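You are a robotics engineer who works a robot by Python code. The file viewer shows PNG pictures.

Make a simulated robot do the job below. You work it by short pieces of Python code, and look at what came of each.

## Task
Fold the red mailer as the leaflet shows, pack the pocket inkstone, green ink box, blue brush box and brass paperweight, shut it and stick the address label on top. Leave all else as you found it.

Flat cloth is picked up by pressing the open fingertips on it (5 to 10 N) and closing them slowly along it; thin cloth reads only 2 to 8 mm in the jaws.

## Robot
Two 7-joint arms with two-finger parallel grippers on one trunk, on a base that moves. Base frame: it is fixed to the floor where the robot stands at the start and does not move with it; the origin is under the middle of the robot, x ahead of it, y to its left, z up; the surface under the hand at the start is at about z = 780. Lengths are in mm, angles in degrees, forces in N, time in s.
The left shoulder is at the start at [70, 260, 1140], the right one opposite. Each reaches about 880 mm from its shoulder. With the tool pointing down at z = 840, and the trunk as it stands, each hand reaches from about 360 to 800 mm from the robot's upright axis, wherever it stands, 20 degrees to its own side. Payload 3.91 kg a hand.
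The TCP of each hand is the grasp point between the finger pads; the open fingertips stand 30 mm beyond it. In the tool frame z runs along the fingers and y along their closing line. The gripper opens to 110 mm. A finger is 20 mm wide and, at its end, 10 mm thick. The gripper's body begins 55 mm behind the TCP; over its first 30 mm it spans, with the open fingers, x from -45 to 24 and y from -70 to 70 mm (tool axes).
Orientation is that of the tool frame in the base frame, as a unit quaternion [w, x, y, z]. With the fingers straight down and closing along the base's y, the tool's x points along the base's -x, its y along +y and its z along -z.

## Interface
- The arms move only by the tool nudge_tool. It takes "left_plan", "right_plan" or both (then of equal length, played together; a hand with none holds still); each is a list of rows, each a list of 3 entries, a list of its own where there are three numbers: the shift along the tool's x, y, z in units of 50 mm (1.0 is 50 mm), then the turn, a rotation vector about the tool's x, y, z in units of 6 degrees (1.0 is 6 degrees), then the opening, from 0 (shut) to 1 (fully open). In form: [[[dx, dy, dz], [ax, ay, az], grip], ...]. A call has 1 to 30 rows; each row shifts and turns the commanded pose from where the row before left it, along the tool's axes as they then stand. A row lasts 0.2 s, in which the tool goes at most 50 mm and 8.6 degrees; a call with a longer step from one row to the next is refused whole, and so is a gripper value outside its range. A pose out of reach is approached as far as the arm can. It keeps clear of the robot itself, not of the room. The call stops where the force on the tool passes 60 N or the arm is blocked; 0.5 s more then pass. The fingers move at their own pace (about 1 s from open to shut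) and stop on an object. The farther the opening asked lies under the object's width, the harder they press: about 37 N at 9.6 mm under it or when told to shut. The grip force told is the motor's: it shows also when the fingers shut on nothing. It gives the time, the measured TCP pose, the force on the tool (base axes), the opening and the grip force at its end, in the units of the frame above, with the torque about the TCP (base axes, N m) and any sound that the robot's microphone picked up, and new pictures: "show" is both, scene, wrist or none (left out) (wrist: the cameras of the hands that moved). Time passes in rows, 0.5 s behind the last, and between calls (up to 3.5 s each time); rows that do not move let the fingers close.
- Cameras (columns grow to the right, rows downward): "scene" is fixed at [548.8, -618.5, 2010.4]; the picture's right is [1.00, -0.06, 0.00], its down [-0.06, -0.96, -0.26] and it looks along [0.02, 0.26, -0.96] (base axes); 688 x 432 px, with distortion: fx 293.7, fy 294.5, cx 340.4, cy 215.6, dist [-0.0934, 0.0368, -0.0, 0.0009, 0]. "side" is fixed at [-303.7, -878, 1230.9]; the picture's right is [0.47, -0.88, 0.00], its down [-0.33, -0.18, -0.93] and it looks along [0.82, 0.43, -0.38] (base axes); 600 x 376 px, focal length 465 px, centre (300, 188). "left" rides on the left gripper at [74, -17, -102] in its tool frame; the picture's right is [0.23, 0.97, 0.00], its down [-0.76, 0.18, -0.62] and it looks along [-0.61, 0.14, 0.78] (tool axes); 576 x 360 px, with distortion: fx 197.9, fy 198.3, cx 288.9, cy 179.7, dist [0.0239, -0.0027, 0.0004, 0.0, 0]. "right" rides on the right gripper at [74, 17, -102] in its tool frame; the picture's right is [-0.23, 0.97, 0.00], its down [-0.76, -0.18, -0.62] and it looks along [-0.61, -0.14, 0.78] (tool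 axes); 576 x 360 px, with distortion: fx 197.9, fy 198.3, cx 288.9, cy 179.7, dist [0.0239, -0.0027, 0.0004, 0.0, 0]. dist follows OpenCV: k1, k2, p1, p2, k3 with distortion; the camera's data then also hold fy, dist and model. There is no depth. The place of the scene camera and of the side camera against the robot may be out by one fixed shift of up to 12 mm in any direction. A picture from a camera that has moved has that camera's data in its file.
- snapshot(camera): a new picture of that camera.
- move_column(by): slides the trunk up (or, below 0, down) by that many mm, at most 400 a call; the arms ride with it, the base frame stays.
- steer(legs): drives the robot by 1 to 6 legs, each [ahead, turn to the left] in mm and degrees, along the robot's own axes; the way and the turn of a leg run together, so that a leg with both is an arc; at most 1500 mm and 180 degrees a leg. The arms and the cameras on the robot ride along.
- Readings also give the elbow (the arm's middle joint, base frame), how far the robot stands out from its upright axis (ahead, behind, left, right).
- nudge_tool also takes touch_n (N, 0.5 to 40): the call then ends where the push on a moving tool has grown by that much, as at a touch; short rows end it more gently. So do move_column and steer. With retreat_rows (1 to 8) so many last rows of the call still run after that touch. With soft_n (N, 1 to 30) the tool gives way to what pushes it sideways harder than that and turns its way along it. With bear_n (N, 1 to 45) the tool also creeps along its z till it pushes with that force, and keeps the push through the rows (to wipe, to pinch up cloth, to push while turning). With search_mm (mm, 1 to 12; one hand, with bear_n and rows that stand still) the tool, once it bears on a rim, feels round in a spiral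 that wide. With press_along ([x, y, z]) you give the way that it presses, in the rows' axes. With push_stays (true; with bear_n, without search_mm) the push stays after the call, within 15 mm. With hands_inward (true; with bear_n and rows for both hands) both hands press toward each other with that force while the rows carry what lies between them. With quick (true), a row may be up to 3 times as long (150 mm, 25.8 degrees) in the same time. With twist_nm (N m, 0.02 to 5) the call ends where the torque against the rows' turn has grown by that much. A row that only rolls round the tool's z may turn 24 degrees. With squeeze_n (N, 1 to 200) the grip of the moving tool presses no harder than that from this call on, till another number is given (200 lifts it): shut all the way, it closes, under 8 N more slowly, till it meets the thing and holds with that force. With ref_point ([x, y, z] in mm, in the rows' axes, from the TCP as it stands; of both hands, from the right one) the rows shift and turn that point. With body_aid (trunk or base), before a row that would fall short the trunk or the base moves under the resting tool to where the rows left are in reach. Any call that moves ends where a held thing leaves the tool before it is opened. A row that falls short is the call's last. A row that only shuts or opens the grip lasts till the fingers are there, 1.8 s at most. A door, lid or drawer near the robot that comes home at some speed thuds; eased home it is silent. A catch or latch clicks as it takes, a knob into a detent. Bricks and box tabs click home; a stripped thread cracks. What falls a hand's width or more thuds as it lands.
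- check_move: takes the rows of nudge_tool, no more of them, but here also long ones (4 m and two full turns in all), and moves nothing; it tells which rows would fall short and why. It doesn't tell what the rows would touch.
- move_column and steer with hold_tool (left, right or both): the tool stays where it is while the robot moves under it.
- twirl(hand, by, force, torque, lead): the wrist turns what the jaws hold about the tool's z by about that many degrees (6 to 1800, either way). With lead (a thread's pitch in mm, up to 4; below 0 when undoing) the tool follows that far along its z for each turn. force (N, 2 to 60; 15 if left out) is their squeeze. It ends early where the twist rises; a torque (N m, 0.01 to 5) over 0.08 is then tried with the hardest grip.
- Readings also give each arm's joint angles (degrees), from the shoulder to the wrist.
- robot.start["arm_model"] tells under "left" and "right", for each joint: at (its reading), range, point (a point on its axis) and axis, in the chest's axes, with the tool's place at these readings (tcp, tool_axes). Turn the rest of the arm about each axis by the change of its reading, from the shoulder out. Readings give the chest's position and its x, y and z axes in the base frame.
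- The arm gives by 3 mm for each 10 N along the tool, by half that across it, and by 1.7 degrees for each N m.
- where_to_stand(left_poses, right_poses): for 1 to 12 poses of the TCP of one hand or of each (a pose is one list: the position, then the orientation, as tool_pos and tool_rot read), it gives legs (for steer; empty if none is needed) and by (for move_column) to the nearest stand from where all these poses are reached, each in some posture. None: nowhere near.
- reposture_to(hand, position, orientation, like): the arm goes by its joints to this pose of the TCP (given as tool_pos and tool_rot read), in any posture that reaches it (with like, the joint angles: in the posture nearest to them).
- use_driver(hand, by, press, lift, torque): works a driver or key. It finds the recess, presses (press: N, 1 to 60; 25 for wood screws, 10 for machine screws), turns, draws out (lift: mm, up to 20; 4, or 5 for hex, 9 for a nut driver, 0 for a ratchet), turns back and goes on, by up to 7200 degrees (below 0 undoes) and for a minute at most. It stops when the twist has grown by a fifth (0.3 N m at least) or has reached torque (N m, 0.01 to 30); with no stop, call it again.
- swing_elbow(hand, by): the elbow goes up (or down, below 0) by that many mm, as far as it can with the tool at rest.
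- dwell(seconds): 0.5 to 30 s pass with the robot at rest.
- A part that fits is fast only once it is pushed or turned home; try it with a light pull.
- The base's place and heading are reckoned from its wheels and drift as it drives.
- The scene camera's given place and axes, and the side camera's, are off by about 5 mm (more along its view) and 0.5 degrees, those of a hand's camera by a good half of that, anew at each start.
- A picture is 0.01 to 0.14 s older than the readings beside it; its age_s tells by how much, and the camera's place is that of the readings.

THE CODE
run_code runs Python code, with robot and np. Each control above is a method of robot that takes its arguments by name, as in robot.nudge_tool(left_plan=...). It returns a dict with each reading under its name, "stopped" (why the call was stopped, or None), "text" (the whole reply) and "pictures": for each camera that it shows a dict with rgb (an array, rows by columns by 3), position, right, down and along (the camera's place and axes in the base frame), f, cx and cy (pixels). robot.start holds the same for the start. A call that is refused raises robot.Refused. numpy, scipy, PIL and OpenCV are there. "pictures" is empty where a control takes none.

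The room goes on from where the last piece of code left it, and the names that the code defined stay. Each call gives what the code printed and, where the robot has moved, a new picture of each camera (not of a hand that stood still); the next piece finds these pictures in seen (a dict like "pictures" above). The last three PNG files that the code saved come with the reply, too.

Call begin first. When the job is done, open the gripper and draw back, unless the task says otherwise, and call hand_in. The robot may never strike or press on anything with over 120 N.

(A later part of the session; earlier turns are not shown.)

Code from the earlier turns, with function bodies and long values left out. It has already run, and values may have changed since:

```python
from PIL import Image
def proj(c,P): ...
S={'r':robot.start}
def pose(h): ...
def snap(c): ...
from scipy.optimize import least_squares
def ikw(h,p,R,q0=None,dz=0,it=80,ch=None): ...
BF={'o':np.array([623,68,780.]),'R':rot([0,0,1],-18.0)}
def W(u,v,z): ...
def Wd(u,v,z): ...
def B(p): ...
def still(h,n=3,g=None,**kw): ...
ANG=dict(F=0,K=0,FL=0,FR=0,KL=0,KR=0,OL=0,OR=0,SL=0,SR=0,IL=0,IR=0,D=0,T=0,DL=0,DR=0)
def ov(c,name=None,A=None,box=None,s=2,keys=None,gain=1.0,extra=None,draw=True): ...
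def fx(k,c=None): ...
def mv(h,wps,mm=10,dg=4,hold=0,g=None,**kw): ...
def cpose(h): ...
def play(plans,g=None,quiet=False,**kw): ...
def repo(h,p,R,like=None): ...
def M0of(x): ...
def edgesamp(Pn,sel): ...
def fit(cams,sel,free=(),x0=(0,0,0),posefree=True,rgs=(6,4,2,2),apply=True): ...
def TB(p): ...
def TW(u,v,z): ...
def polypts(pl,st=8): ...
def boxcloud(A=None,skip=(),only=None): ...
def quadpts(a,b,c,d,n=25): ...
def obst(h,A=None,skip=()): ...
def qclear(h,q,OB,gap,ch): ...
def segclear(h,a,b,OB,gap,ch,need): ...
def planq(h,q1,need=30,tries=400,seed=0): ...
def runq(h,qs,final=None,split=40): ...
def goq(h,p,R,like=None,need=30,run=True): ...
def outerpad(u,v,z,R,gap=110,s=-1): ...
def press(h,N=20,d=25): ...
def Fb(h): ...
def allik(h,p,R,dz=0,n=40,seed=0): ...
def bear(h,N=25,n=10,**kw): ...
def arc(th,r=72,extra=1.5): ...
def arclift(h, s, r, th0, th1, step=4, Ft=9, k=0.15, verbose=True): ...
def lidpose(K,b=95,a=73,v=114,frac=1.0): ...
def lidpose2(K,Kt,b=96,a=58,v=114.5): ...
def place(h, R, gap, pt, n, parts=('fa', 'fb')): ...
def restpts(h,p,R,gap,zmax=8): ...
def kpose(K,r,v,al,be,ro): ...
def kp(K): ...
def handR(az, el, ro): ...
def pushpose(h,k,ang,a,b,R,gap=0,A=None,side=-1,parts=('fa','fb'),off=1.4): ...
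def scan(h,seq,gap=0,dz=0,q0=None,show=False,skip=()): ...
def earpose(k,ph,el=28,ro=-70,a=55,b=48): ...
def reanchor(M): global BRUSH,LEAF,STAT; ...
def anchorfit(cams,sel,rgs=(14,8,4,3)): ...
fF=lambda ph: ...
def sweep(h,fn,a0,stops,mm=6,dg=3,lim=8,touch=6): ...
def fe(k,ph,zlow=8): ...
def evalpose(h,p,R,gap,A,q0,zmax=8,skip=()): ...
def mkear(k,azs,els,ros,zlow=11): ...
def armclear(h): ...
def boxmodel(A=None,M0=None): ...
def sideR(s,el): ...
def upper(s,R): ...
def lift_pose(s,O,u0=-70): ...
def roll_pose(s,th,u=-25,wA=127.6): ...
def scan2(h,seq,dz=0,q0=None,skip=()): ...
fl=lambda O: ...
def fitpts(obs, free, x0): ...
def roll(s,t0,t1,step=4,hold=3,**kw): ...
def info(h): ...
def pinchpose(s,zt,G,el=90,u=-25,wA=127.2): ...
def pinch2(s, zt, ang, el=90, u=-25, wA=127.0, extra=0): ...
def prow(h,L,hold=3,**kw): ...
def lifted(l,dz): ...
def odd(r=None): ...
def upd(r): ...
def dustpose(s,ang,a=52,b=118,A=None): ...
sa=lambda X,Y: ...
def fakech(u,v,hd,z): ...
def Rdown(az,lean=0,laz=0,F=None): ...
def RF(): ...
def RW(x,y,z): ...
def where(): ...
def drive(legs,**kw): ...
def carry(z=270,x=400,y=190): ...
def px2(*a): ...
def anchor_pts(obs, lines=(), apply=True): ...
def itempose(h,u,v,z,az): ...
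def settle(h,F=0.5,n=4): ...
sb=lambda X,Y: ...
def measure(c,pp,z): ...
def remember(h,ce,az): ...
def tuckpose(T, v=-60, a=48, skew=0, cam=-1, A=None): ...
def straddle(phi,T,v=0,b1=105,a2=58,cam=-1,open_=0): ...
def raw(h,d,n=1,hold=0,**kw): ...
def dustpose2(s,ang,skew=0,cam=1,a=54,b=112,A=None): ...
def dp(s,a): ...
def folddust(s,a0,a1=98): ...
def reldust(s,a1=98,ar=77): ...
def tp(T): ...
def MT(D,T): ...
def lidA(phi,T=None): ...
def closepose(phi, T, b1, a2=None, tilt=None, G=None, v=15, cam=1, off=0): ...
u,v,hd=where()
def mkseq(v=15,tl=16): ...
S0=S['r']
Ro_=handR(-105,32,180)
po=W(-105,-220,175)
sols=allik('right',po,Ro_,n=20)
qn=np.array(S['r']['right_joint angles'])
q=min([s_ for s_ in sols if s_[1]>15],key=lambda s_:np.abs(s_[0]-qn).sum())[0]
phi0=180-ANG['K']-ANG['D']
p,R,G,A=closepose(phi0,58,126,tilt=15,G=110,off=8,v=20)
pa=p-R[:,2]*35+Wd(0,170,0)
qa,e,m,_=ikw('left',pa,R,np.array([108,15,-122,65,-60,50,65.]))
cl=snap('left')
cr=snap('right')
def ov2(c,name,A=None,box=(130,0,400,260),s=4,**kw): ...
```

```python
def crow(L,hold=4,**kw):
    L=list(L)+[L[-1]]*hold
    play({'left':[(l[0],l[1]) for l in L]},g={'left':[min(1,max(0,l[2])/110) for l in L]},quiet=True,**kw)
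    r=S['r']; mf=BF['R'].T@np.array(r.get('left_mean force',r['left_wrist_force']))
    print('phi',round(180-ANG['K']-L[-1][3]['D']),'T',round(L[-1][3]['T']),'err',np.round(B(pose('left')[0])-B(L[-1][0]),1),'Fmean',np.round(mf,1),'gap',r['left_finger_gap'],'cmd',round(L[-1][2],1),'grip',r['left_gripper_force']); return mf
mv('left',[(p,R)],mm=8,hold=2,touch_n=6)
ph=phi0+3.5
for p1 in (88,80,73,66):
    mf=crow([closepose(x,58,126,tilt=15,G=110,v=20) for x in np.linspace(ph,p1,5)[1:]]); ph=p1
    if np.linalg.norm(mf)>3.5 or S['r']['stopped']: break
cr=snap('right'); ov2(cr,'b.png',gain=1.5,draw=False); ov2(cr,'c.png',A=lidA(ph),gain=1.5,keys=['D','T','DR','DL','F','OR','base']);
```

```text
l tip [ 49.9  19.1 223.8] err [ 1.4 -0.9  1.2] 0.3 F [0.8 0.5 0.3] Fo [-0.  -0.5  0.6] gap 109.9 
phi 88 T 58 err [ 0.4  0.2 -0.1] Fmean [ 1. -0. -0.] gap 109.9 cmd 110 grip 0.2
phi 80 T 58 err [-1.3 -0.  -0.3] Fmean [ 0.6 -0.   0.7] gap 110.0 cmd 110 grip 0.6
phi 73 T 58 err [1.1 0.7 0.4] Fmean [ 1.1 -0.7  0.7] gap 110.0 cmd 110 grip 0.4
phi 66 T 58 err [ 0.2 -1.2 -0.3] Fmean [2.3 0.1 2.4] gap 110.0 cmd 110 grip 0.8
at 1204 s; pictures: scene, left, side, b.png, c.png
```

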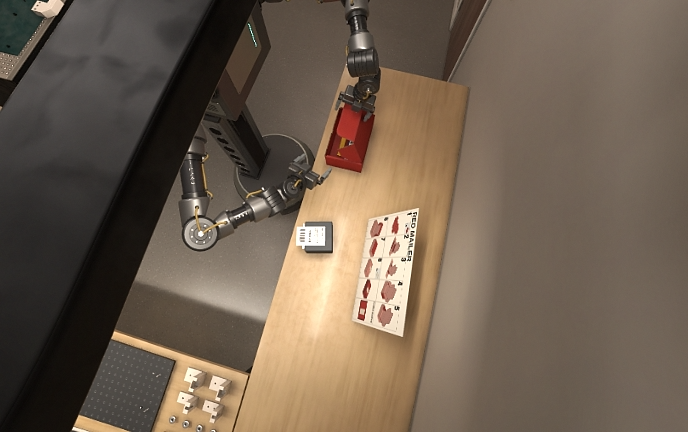

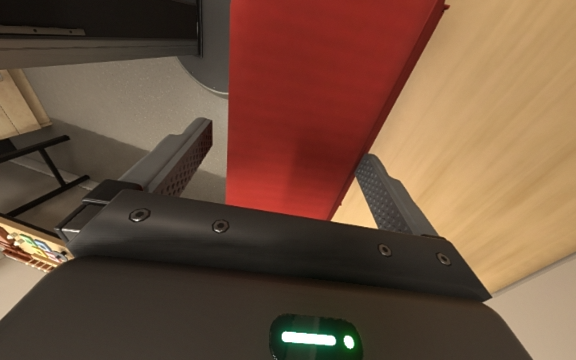

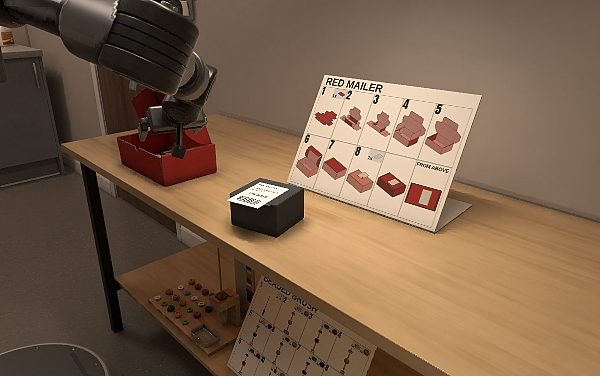

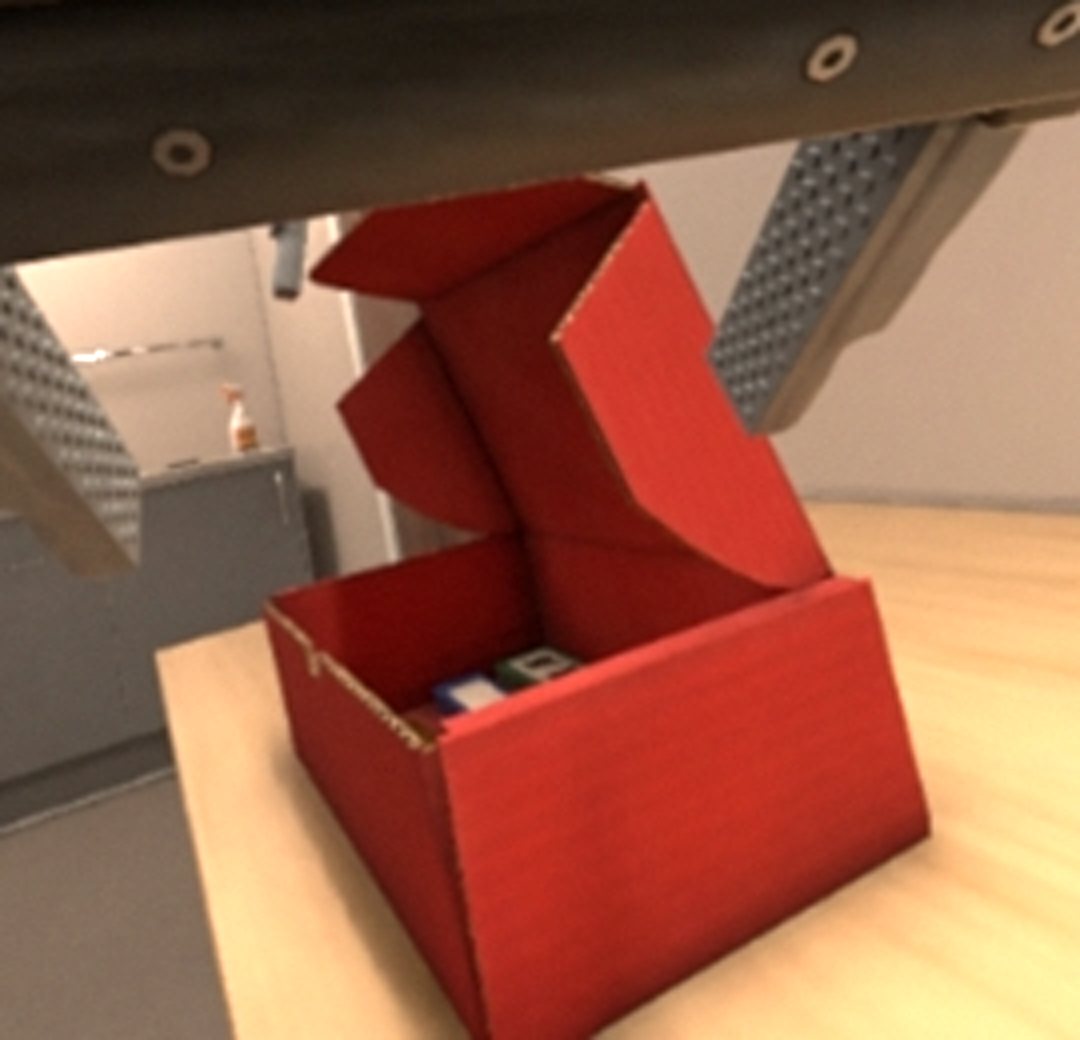

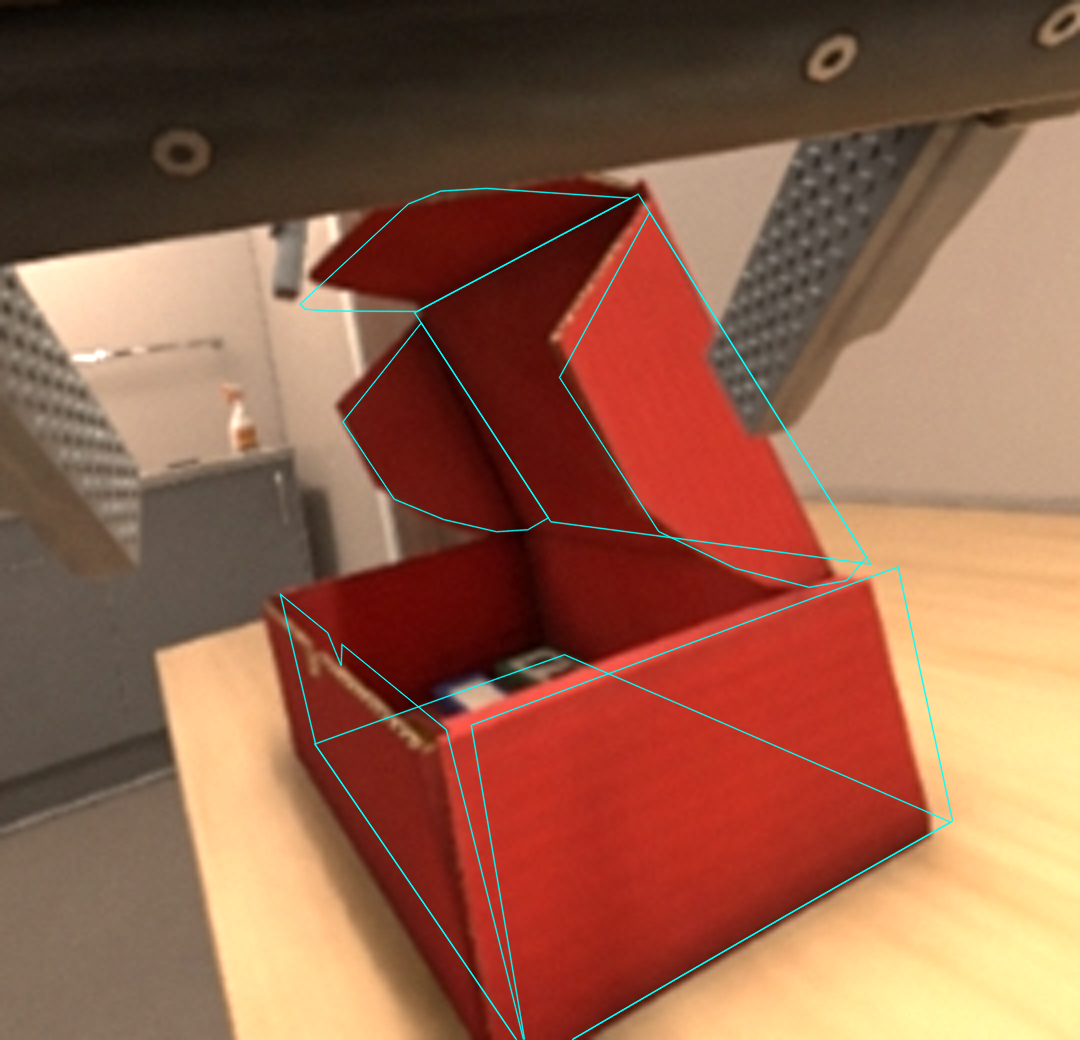

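```python
ov2(cr,'a.png',box=(165,95,290,150),s=9,gain=1.6,draw=False)
mv('right',[(W(-150,-150,175),handR(-135,25,180))],mm=15,dg=4,hold=3); print(S['r']['right_joint angles'])
cr=snap('right'); ov2(cr,'b.png',box=(150,0,400,200),s=5,gain=1.5,draw=False)
ov(fx('scene'),'c.png',box=(310,90,400,180),s=9,draw=False,gain=1.3);
```

```text
r tip [-130.9 -130.1  163.3] err [0.1 0.6 1.2] 0.6 F [ 0.6 -0.1  0.1] Fo [1.6 0.8 1. ] gap 110.1 
[30.1, 58.2, -84.3, 140.1, 16.3, -37.0, 39.6]
at 1206 s; pictures: scene, right, side, a.png, b.png, c.png
```

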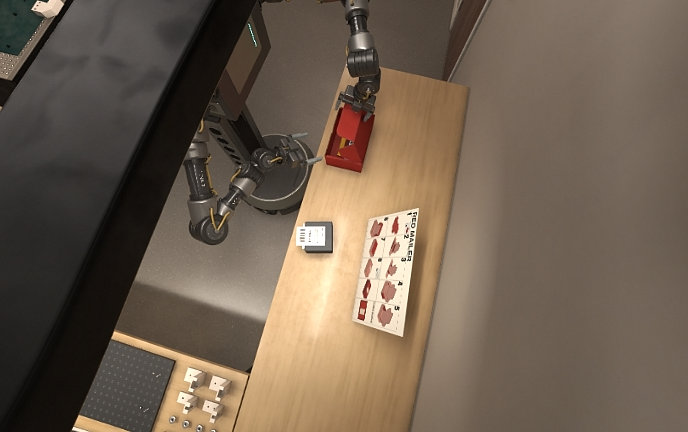

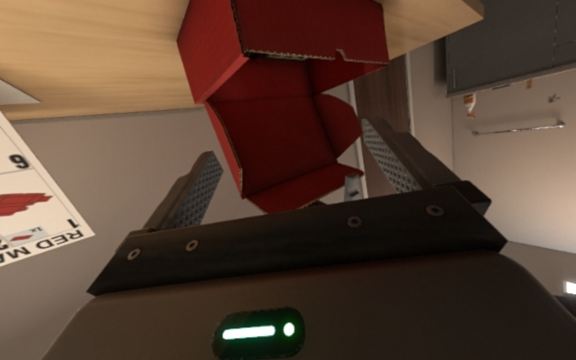

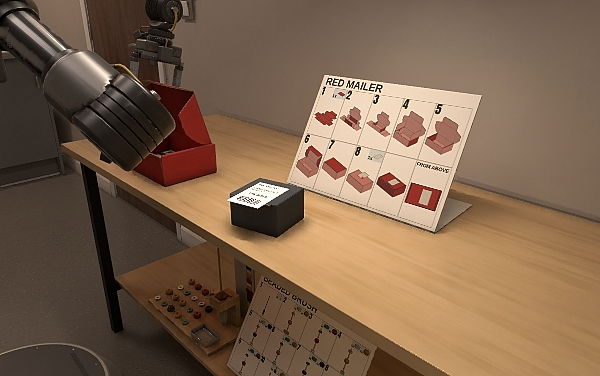

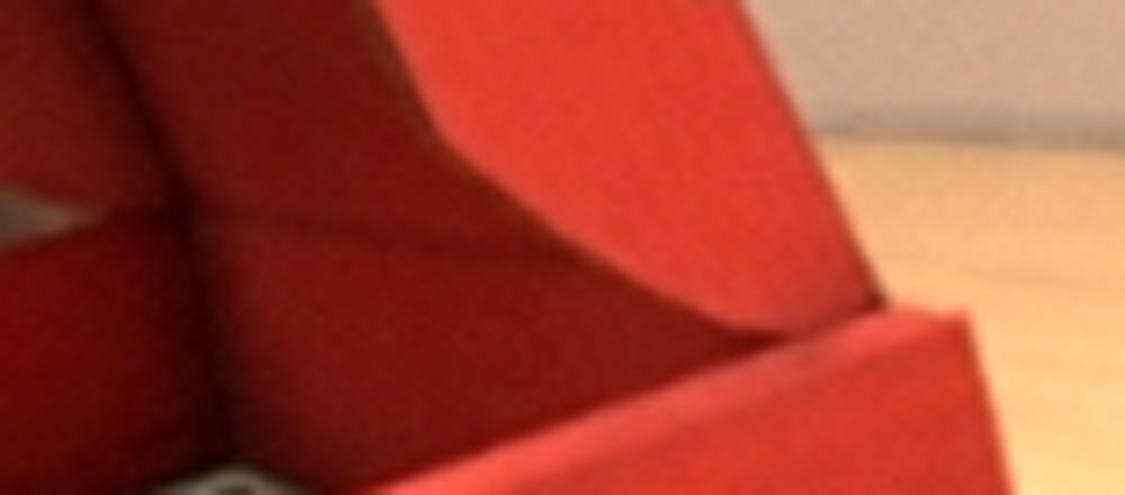

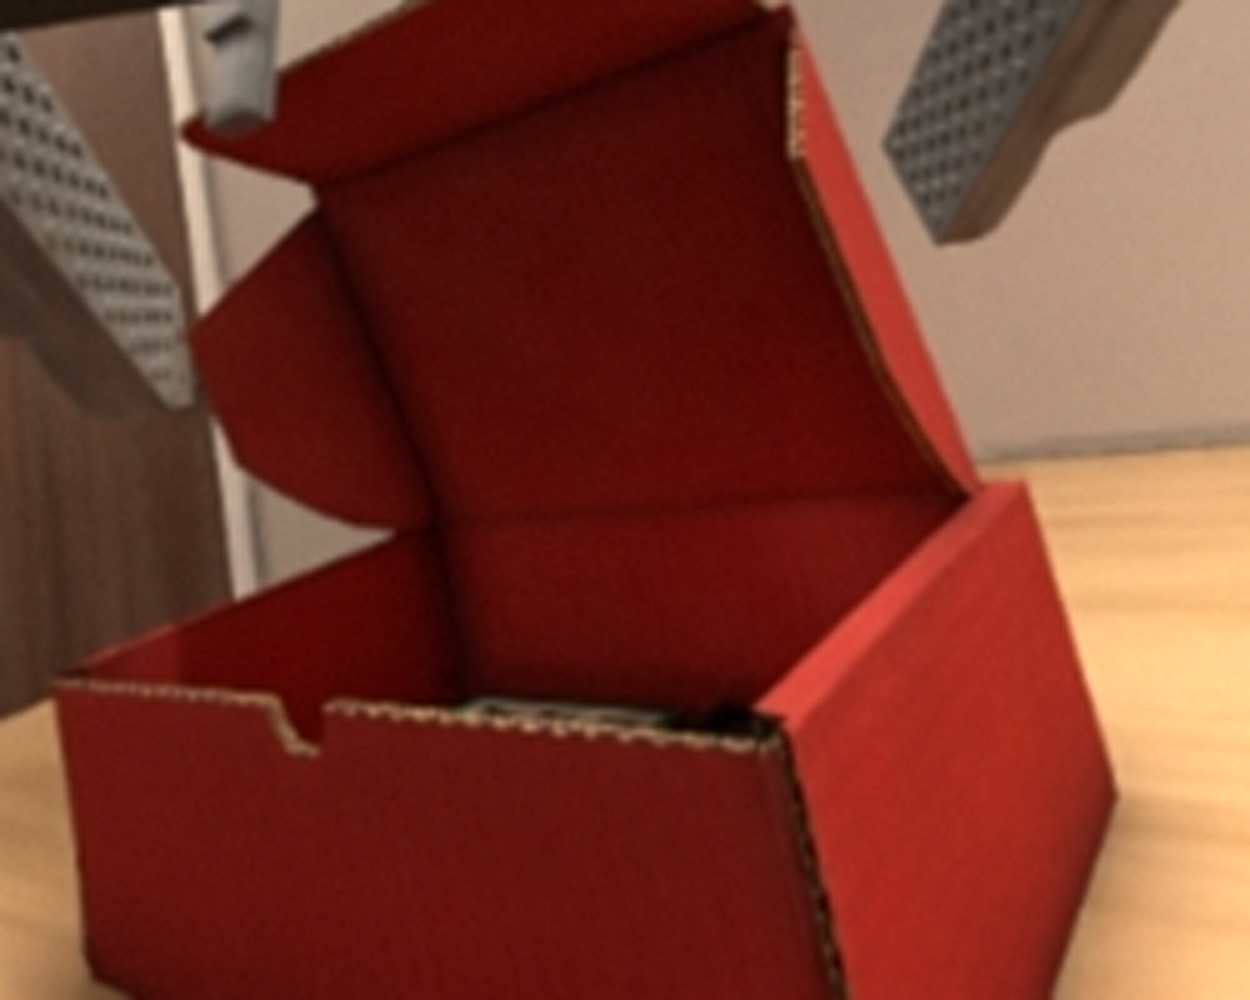

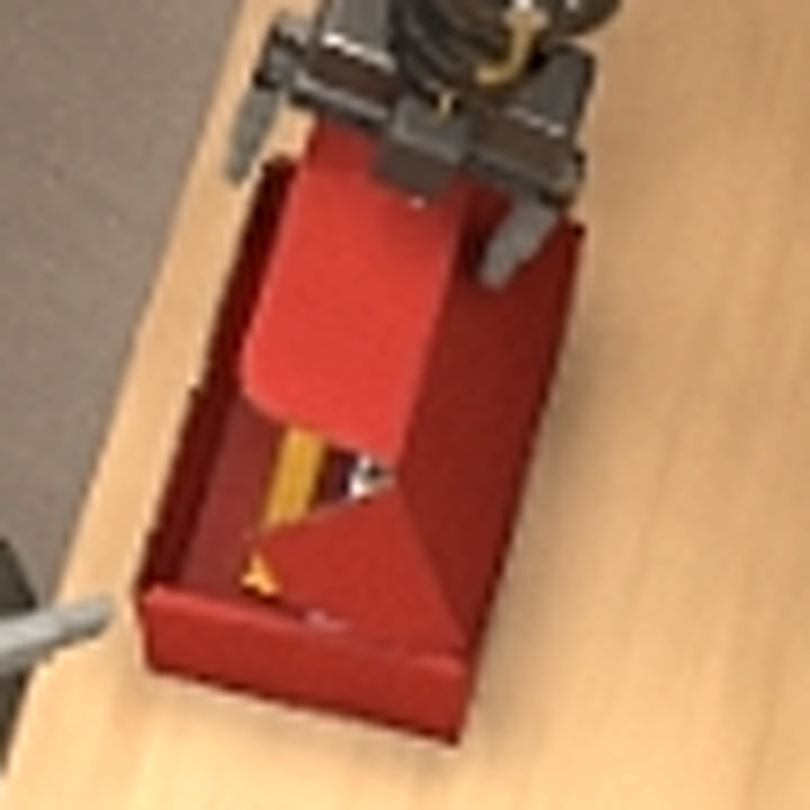

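```python
crow([closepose(x,58,126,tilt=15,G=110,v=20) for x in np.linspace(66,97,9)[1:]],hold=2)
p,R=cpose('left'); mv('left',[(p-R[:,2]*32,R),(p-R[:,2]*35+Wd(0,190,0),R)],mm=15,hold=1)
mv('right',[(W(-105,-220,175),handR(-105,32,180))],mm=15,dg=4,hold=1)
mv('left',[(W(-10,260,250),handR(100,60,180))],mm=15,dg=5,hold=3); print(S['r']['left_joint angles'])
cl=snap('left'); cr=snap('right')
x=fit([cl,cr],{'F':[0,1,4,5],'OL':[0,2,3],'OR':[0,2,3],'DR':[1,2,3,4],'DL':[1,2,3,4],'T':[7]},free=['D','K'],x0=(-9,0,0),rgs=(6,4,3,2),apply=True)
ov(cl,'a.png',s=2,gain=1.3,keys=['base','D','DR','DL','T','OR','OL','F']); ov(cr,'b.png',s=2,gain=1.3,keys=['base','D','DR','DL','T','OR','OL','F']);
```

```text
phi 97 T 58 err [-0.2 -0.5  0.1] Fmean [-0.2 -0.1  0.5] gap 109.9 cmd 110 grip 0.6
l tip [ 56.4 209.4 254.8] err [-0.6 -0.5 -1.4] 0.3 F [ 0.2 -0.3 -0.5] Fo [-0.   0.3  0.5] gap 109.9 
r tip [ -98.8 -194.4  160.8] err [-0.3  1.   1.8] 0.4 F [ 0.1 -0.3  0.2] Fo [0.  0.  0.6] gap 110.1 
l tip [ -6.2 244.9 223.3] err [ 1.3 -0.4 -0.7] 0.3 F [ 0.1 -0.7  0.6] Fo [ 0.3  0.5 -0.4] gap 109.9 
[104.6, 55.1, -114.9, 111.5, -46.9, 14.1, 70.9]
fit [-7.2  6.8  1.4] {'D': -20.0, 'K': 102.3} n [76, 38] of 118 med 0.54
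at 1216 s; pictures: scene, right, left, side, a.png, b.png
```

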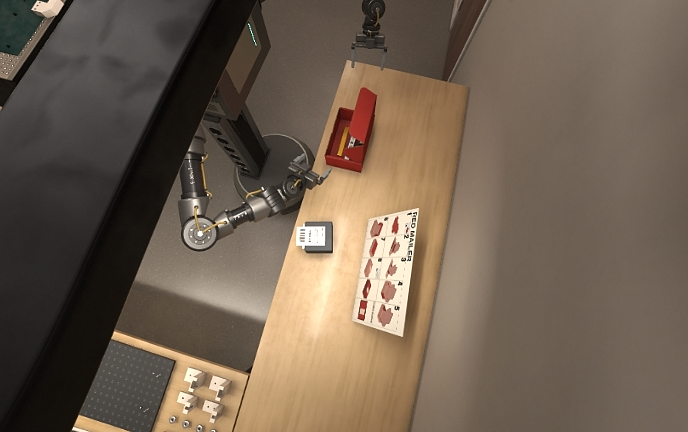

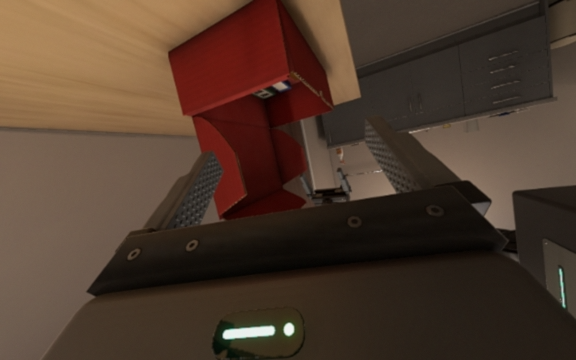

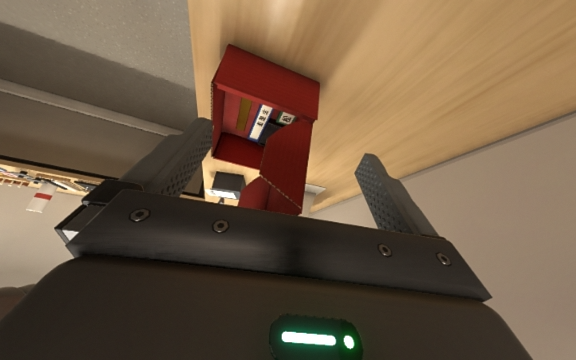

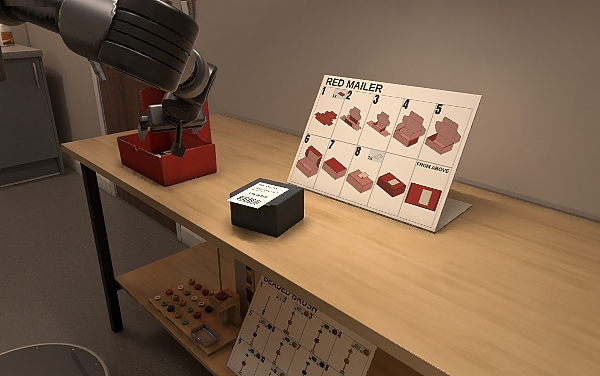

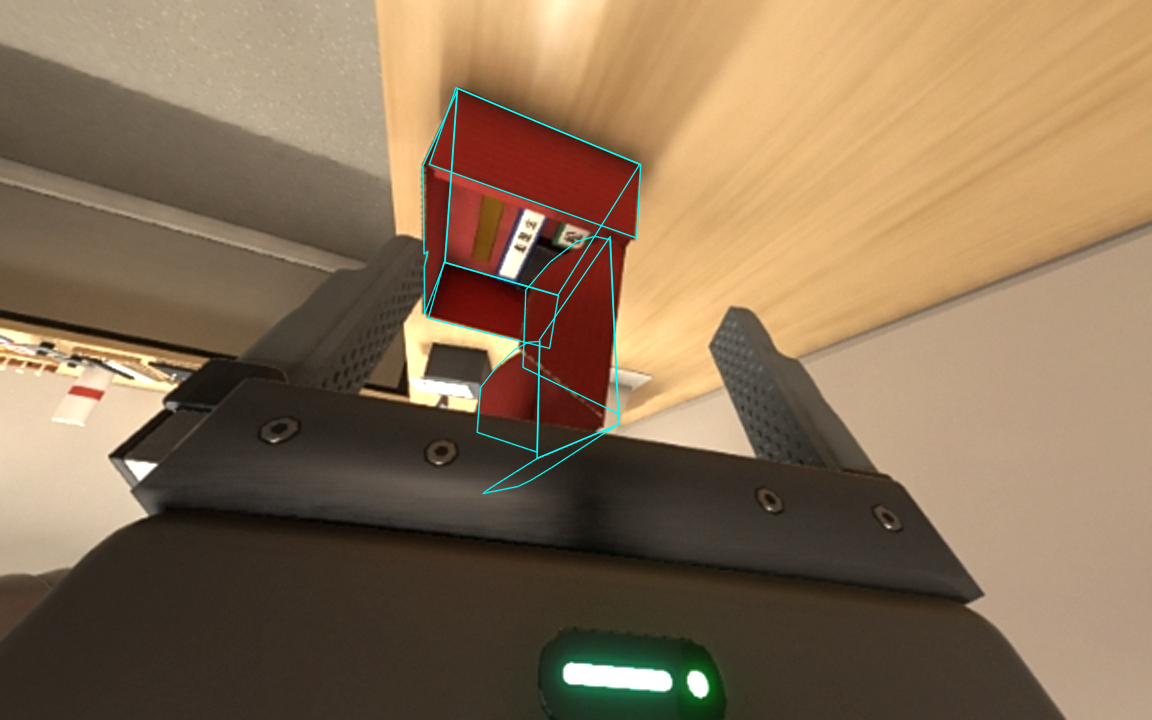

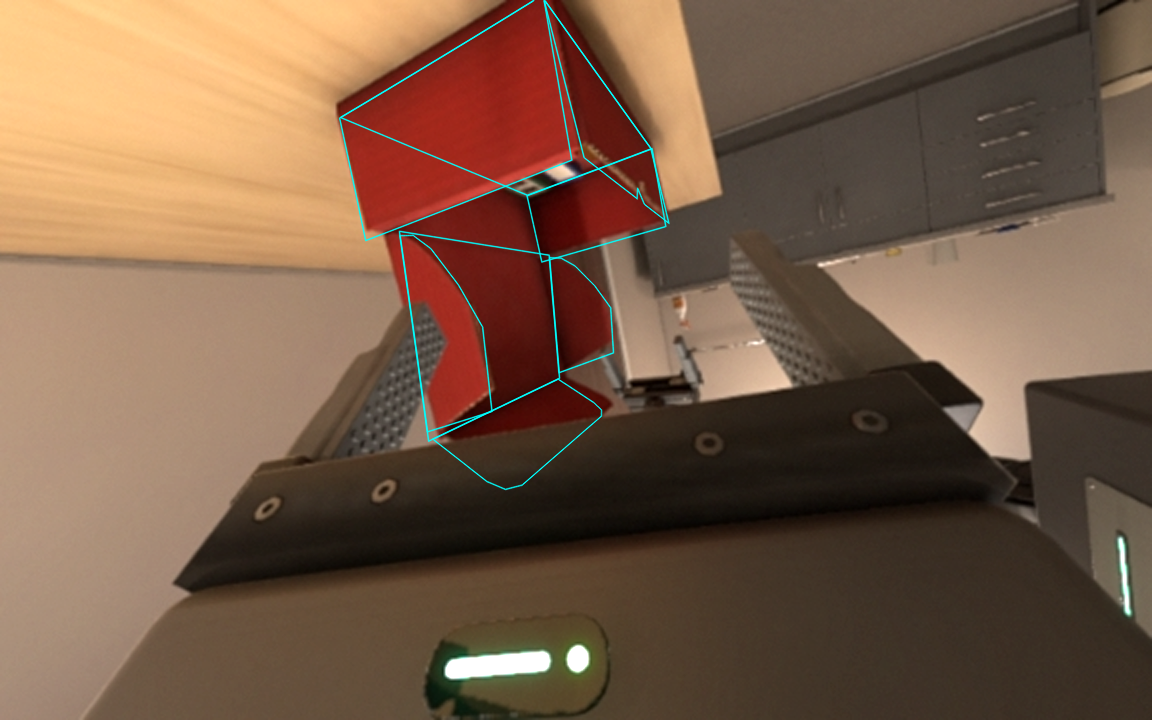

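```python
def ptfit(obs,free=(),x0=(0,0,0),apply=True):
    def f(x):
        Pn=boxmodel(dict(zip(free,x[3:])),M0of(x)); r=[]
        for c,uv,k,a,b in obs:
            M=Pn[k][0]; r+=list(proj(c,M[:3,:3]@[a,b,0]+M[:3,3])[0]-px2(*uv)[0])
        return np.array(r)
    o=least_squares(f,np.r_[x0,[ANG[k] for k in free]],loss='soft_l1'); x=o.x
    print('ptfit',np.round(x[:3],1),dict(zip(free,np.round(x[3:],1).tolist())),np.round(o.fun,1))
    if apply:
        M=M0of(x); BF['o']=M[:3,3]-[0,0,0.9]; BF['R']=M[:3,:3]; ANG.update(dict(zip(free,x[3:].tolist())))
ANG.update(K=89,D=5)
obs=[(cl,(457,88),'base',-81,127),(cl,(640,163),'base',81,127),(cl,(627,242),'D',0,117),(cl,(604,428),'D',157,117),(cl,(520,348),'DL',73,-126),(cl,(531,285),'DL',73,-70),
     (cr,(336,104),'base',81,-127),(cr,(387,238),'D',0,-117),(cr,(492,388),'DR',73,126),(cr,(468,305),'DR',73,70),(cr,(652,150),'base',-81,127),(cr,(668,218),'F',82,-123)]
ptfit(obs,free=['K','D'])
ov(cl,'a.png',s=2,gain=1.3,keys=['base','D','DR','DL','T','OR','OL','F']); ov(cr,'b.png',s=2,gain=1.3,keys=['base','D','DR','DL','T','OR','OL','F']);
```

```text
ptfit [-0.4 -1.6 -0.1] {'K': 89.4, 'D': 3.4} [-0.9 -0.5 -0.   0.6  0.8  1.6 -0.2 -0.8 -1.8  1.5  1.4 -2.8 -0.4  5.7
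 -4.   0.8  0.9  3.8  1.7  3.2 -0.1 -1.   0.1  2.2]
at 1216 s; pictures: a.png, b.png
```

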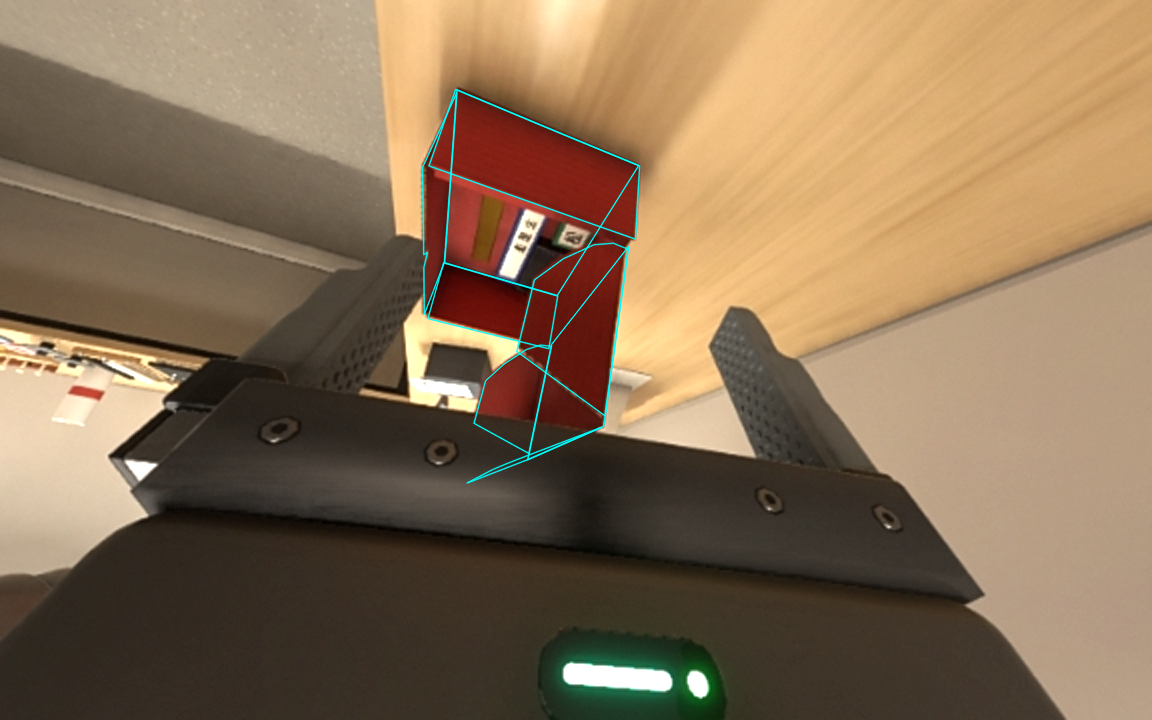

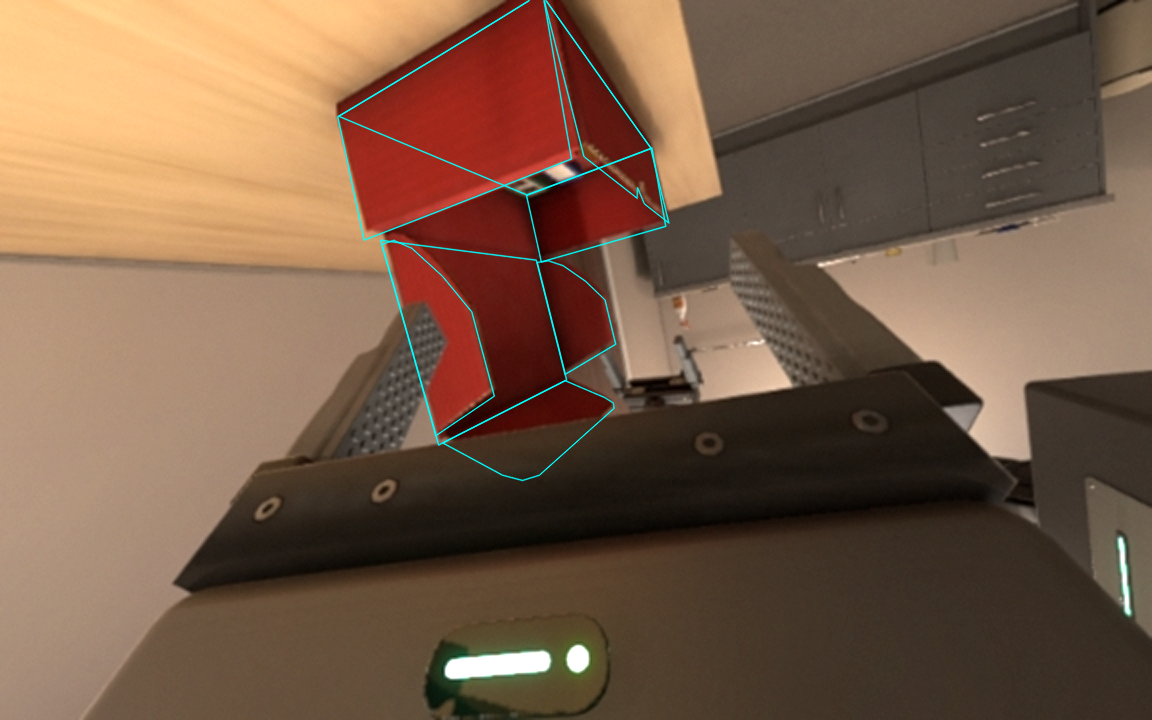

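```python
BF['o']=W(0,-2.5,0); ANG['K']=90; ANG['D']=3
phi0=87
def cpR(*a,**k): return closepose(*a,v=-20,cam=-1,**k)
RL=handR(100,30,180)
def guide(phi,ang): return pushpose('left','DL',ang,50,-92,RL,A=lidA(phi))
print([ (ph,np.round(B(guide(ph,93)[0]))) for ph in (87,70,55)])
still('left',4,g=0)
pg,_=guide(phi0,80); print(scan('left',[((pg-RL[:,2]*50,RL),{})]+[(guide(ph,93),{**lidA(ph),'DL':93}) for ph in (87,70,55)],gap=0,q0=np.array(S['r']['left_joint angles']),show=True))
p,R,G,A=cpR(phi0,58,126,tilt=15,G=110,off=9)
pa=p-R[:,2]*35+Wd(0,-170,0)
qa,e,m,_=ikw('right',pa,R,np.array([108,15,-122,65,-60,50,65.])); print(np.round(qa),e,m)
seqR=[cpR(ph,58,126,tilt=15,G=110) for ph in (90,80,65,50,42)]+[cpR(ph,T,112,52) for ph,T in [(42,58),(40,70),(37,88),(34,103),(24,103)]]+[cpR(ph,95,112,tilt=t_,G=100) for ph,t_ in [(20,-25),(10,-12),(0,0)]]
print(scan('right',[((pa,R),{}),((p-R[:,2]*30,R),{})]+[((s_[0],s_[1]),s_[3]) for s_ in seqR],gap=100,q0=qa,skip=('D','T')))
goq('right',pa,R,like=qa,need=30)
mv('right',[(p-R[:,2]*30,R)],mm=12,hold=2,touch_n=6)
mv('left',[(pg-RL[:,2]*50,RL),(pg-RL[:,2]*12,RL)],mm=12,dg=4,hold=3)
cl=snap('left'); cr=snap('right')
ov(cl,'a.png',s=2,gain=1.5,keys=['base','D','DL','OL']); ov(cr,'b.png',s=2,gain=1.3,keys=['base','D','T','F']);
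```

```text
[(87, array([ 25., 147., 179.])), (70, array([  2., 147., 159.])), (55, array([-13., 147., 136.]))]
{} [ 23. 201. 204.] [ 72.  59. -94. 103. -23.  21.  59.] [  0.  41.  61. 170. 380.]
{'D': 3, 'DL': 93} [ 25. 147. 179.] [ 66.  51. -89. 102. -24.  14.  59.] [  0.  42.  22. 145. 326.]
{'D': 20, 'DL': 93} [  2. 147. 159.] [ 60.  53. -86. 105. -24.  11.  56.] [  0.  39.  22. 125. 323.]
{'D': 35, 'DL': 93} [-13. 147. 136.] [ 56.  53. -84. 105. -23.  10.  53.] [  0.  39.  22. 103. 319.]
{'err': 0, 'marg': 39, 'clear': 22, 'zmin': 103, 'other': 319, 'q0': [104, 55, -115, 112, -47, 14, 71]}
[ 113.    8. -132.   74.  -67.   45.   58.] 3.702295634911011e-06 14.76232193532374
{'err': 0, 'marg': 9, 'clear': 30, 'zmin': 149, 'other': 208, 'q0': [113, 8, -132, 74, -67, 45, 58]}
goal q [ 113.    8. -132.   74.  -67.   45.   58.] err 0.0 margin 15
via [  86.   49. -107.  101.  -41.   36.   54.] clear 88 33 68
right repo None [ -61.2 -209.4  196.9] [84.6, 49.5, -104.6, 100.8, -42.7, 35.4, 53.4]
right repo None [ -12.9 -192.3  208.7] [97.0, 29.2, -115.4, 86.4, -58.3, 39.0, 53.9]
right repo None [  47.8 -189.9  287. ] [112.6, 8.2, -130.5, 73.7, -69.4, 44.4, 56.9]
r tip [ 37.1 -19.8 253.5] err [-1.3  0.2  0.5] 0.2 F [-0.6 -0.7 -0.1] Fo [ 0.3  0.1 -0.2] gap 110.1 
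l tip [ 33.6 141.2 171.1] err [ 0.9 -1.9  1.1] 0.3 F [ 0.3 -1.  -0.2] Fo [ 0.1 -0.5 -0.8] gap 0.1
at 1233 s; pictures: scene, right, left, side, a.png, b.png
```

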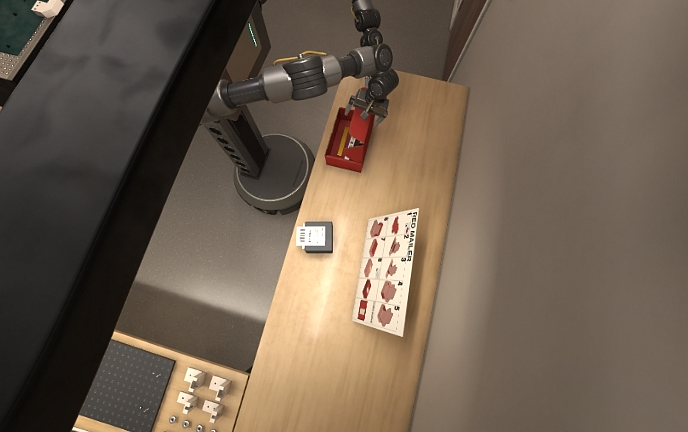

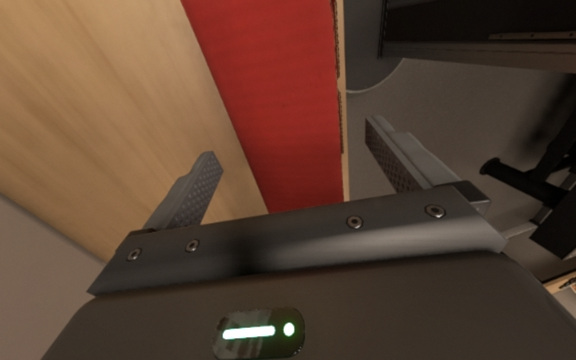

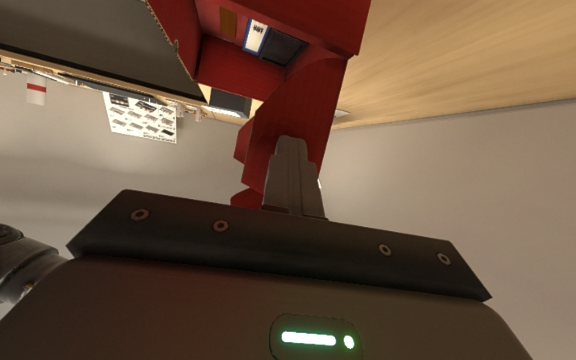

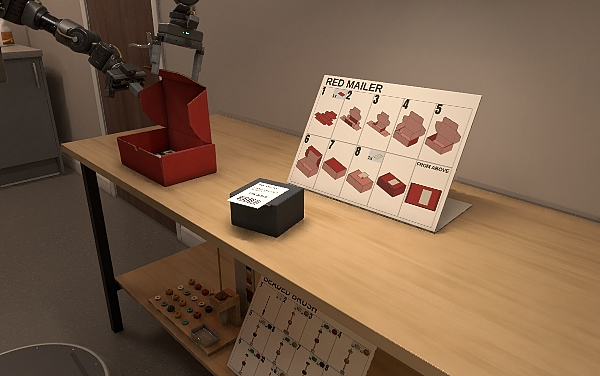

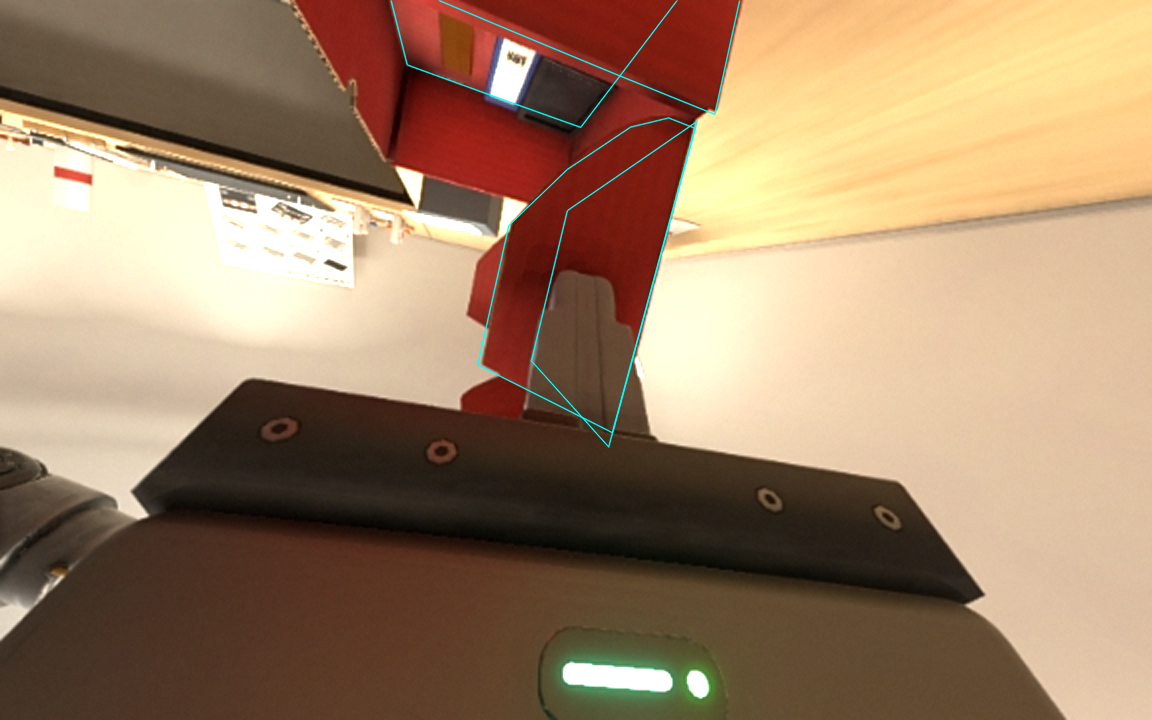

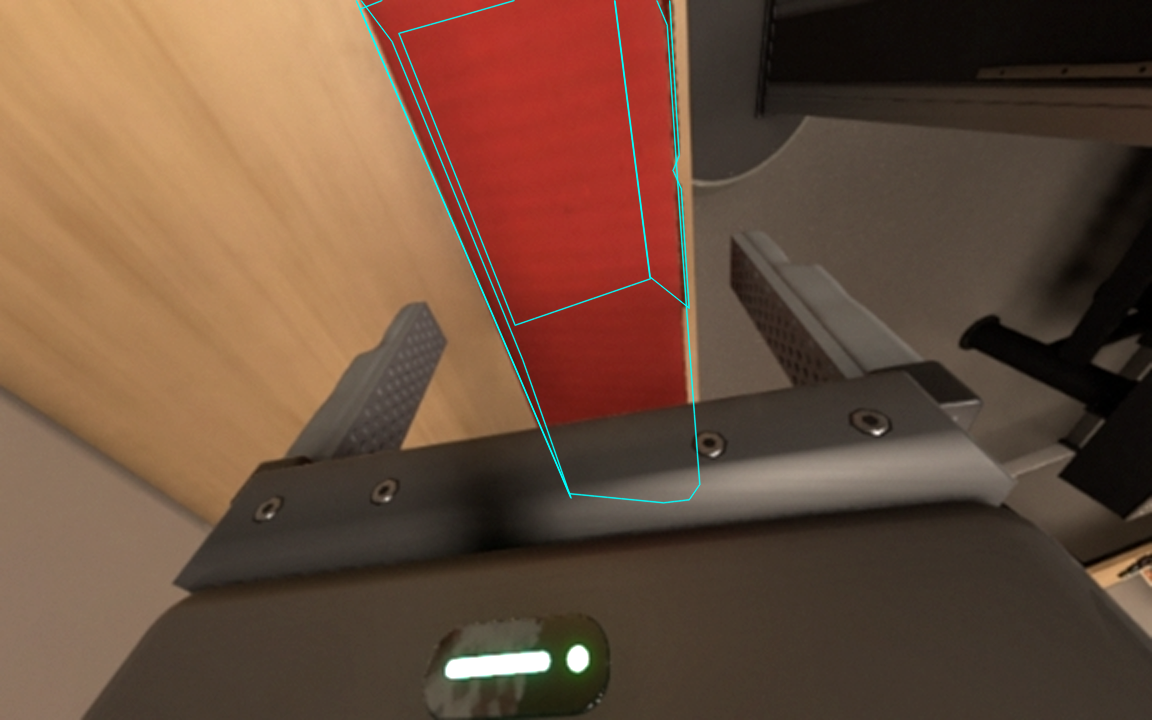

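```python
def mf(h):
    r=S['r']; return BF['R'].T@np.array(r.get(h+'_mean force',r[h+'_wrist_force']))
def both(L,Gd,hold=4):
    L=list(L)+[L[-1]]*hold; plans={'right':[(l[0],l[1]) for l in L]}
    if Gd: plans['left']=list(Gd)+[Gd[-1]]*hold
    play(plans,g={'right':[min(1,max(0,l[2])/110) for l in L]},quiet=True)
    r=S['r']; print('phi',round(180-ANG['K']-L[-1][3]['D']),'T',round(L[-1][3]['T']),'err',np.round(B(pose('right')[0])-B(L[-1][0]),1),'FR',np.round(mf('right'),1),'FL',np.round(mf('left'),1),'gap',r['right_finger_gap'],'cmd',round(L[-1][2],1),'grip',r['right_gripper_force']); return mf('right')
mv('right',[(p,R)],mm=8,hold=2,touch_n=6)
mv('left',[guide(87,92)],mm=4,hold=4); print(mf('left'))
ph=91
for p1 in (83,76,70,64,58):
    xs=np.linspace(ph,p1,5)[1:]
    f_=both([cpR(x,58,126,tilt=15,G=110) for x in xs],[guide(min(x,87),92) for x in xs]); ph=p1
    if np.linalg.norm(f_)>3.0 or S['r']['stopped']: break
cl=snap('left'); ov(cl,'a.png',A={**lidA(ph),'DL':92},s=2,gain=1.5,keys=['base','D','DL','OL']); ov(fx('side'),'c.png',A=lidA(ph),box=(100,50,240,200),s=6,draw=False,gain=1.3);
```

```text
r tip [ 30.6 -20.3 225.7] err [-0.1 -0.3  1.7] 0.2 F [-0.9 -0.4 -0.3] Fo [-0.4 -0.  -0.3] gap 110.1 
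l tip [ 30.7 123.  164.3] err [0.5 0.8 0.4] 0.3 F [0.6 0.4 0.5] Fo [ 0.  -1.  -0.3] gap 0.1 
[0.09552568 0.60520645 0.29      ]
phi 83 T 58 err [ 0.7 -0.7  0.5] FR [-0.2  0.2  0.3] FL [0.4 0.7 0.1] gap 110.1 cmd 110 grip 0.0
phi 76 T 58 err [1.5 0.9 1. ] FR [1.  0.1 0.7] FL [-0.2  0.2 -0.4] gap 109.9 cmd 110 grip 0.7
phi 70 T 58 err [-0.1  1.5  1.2] FR [2.5 0.4 2.2] FL [-0.   0.5 -0. ] gap 110.0 cmd 110 grip 1.2
at 1242 s; pictures: scene, right, left, side, a.png, c.png
```

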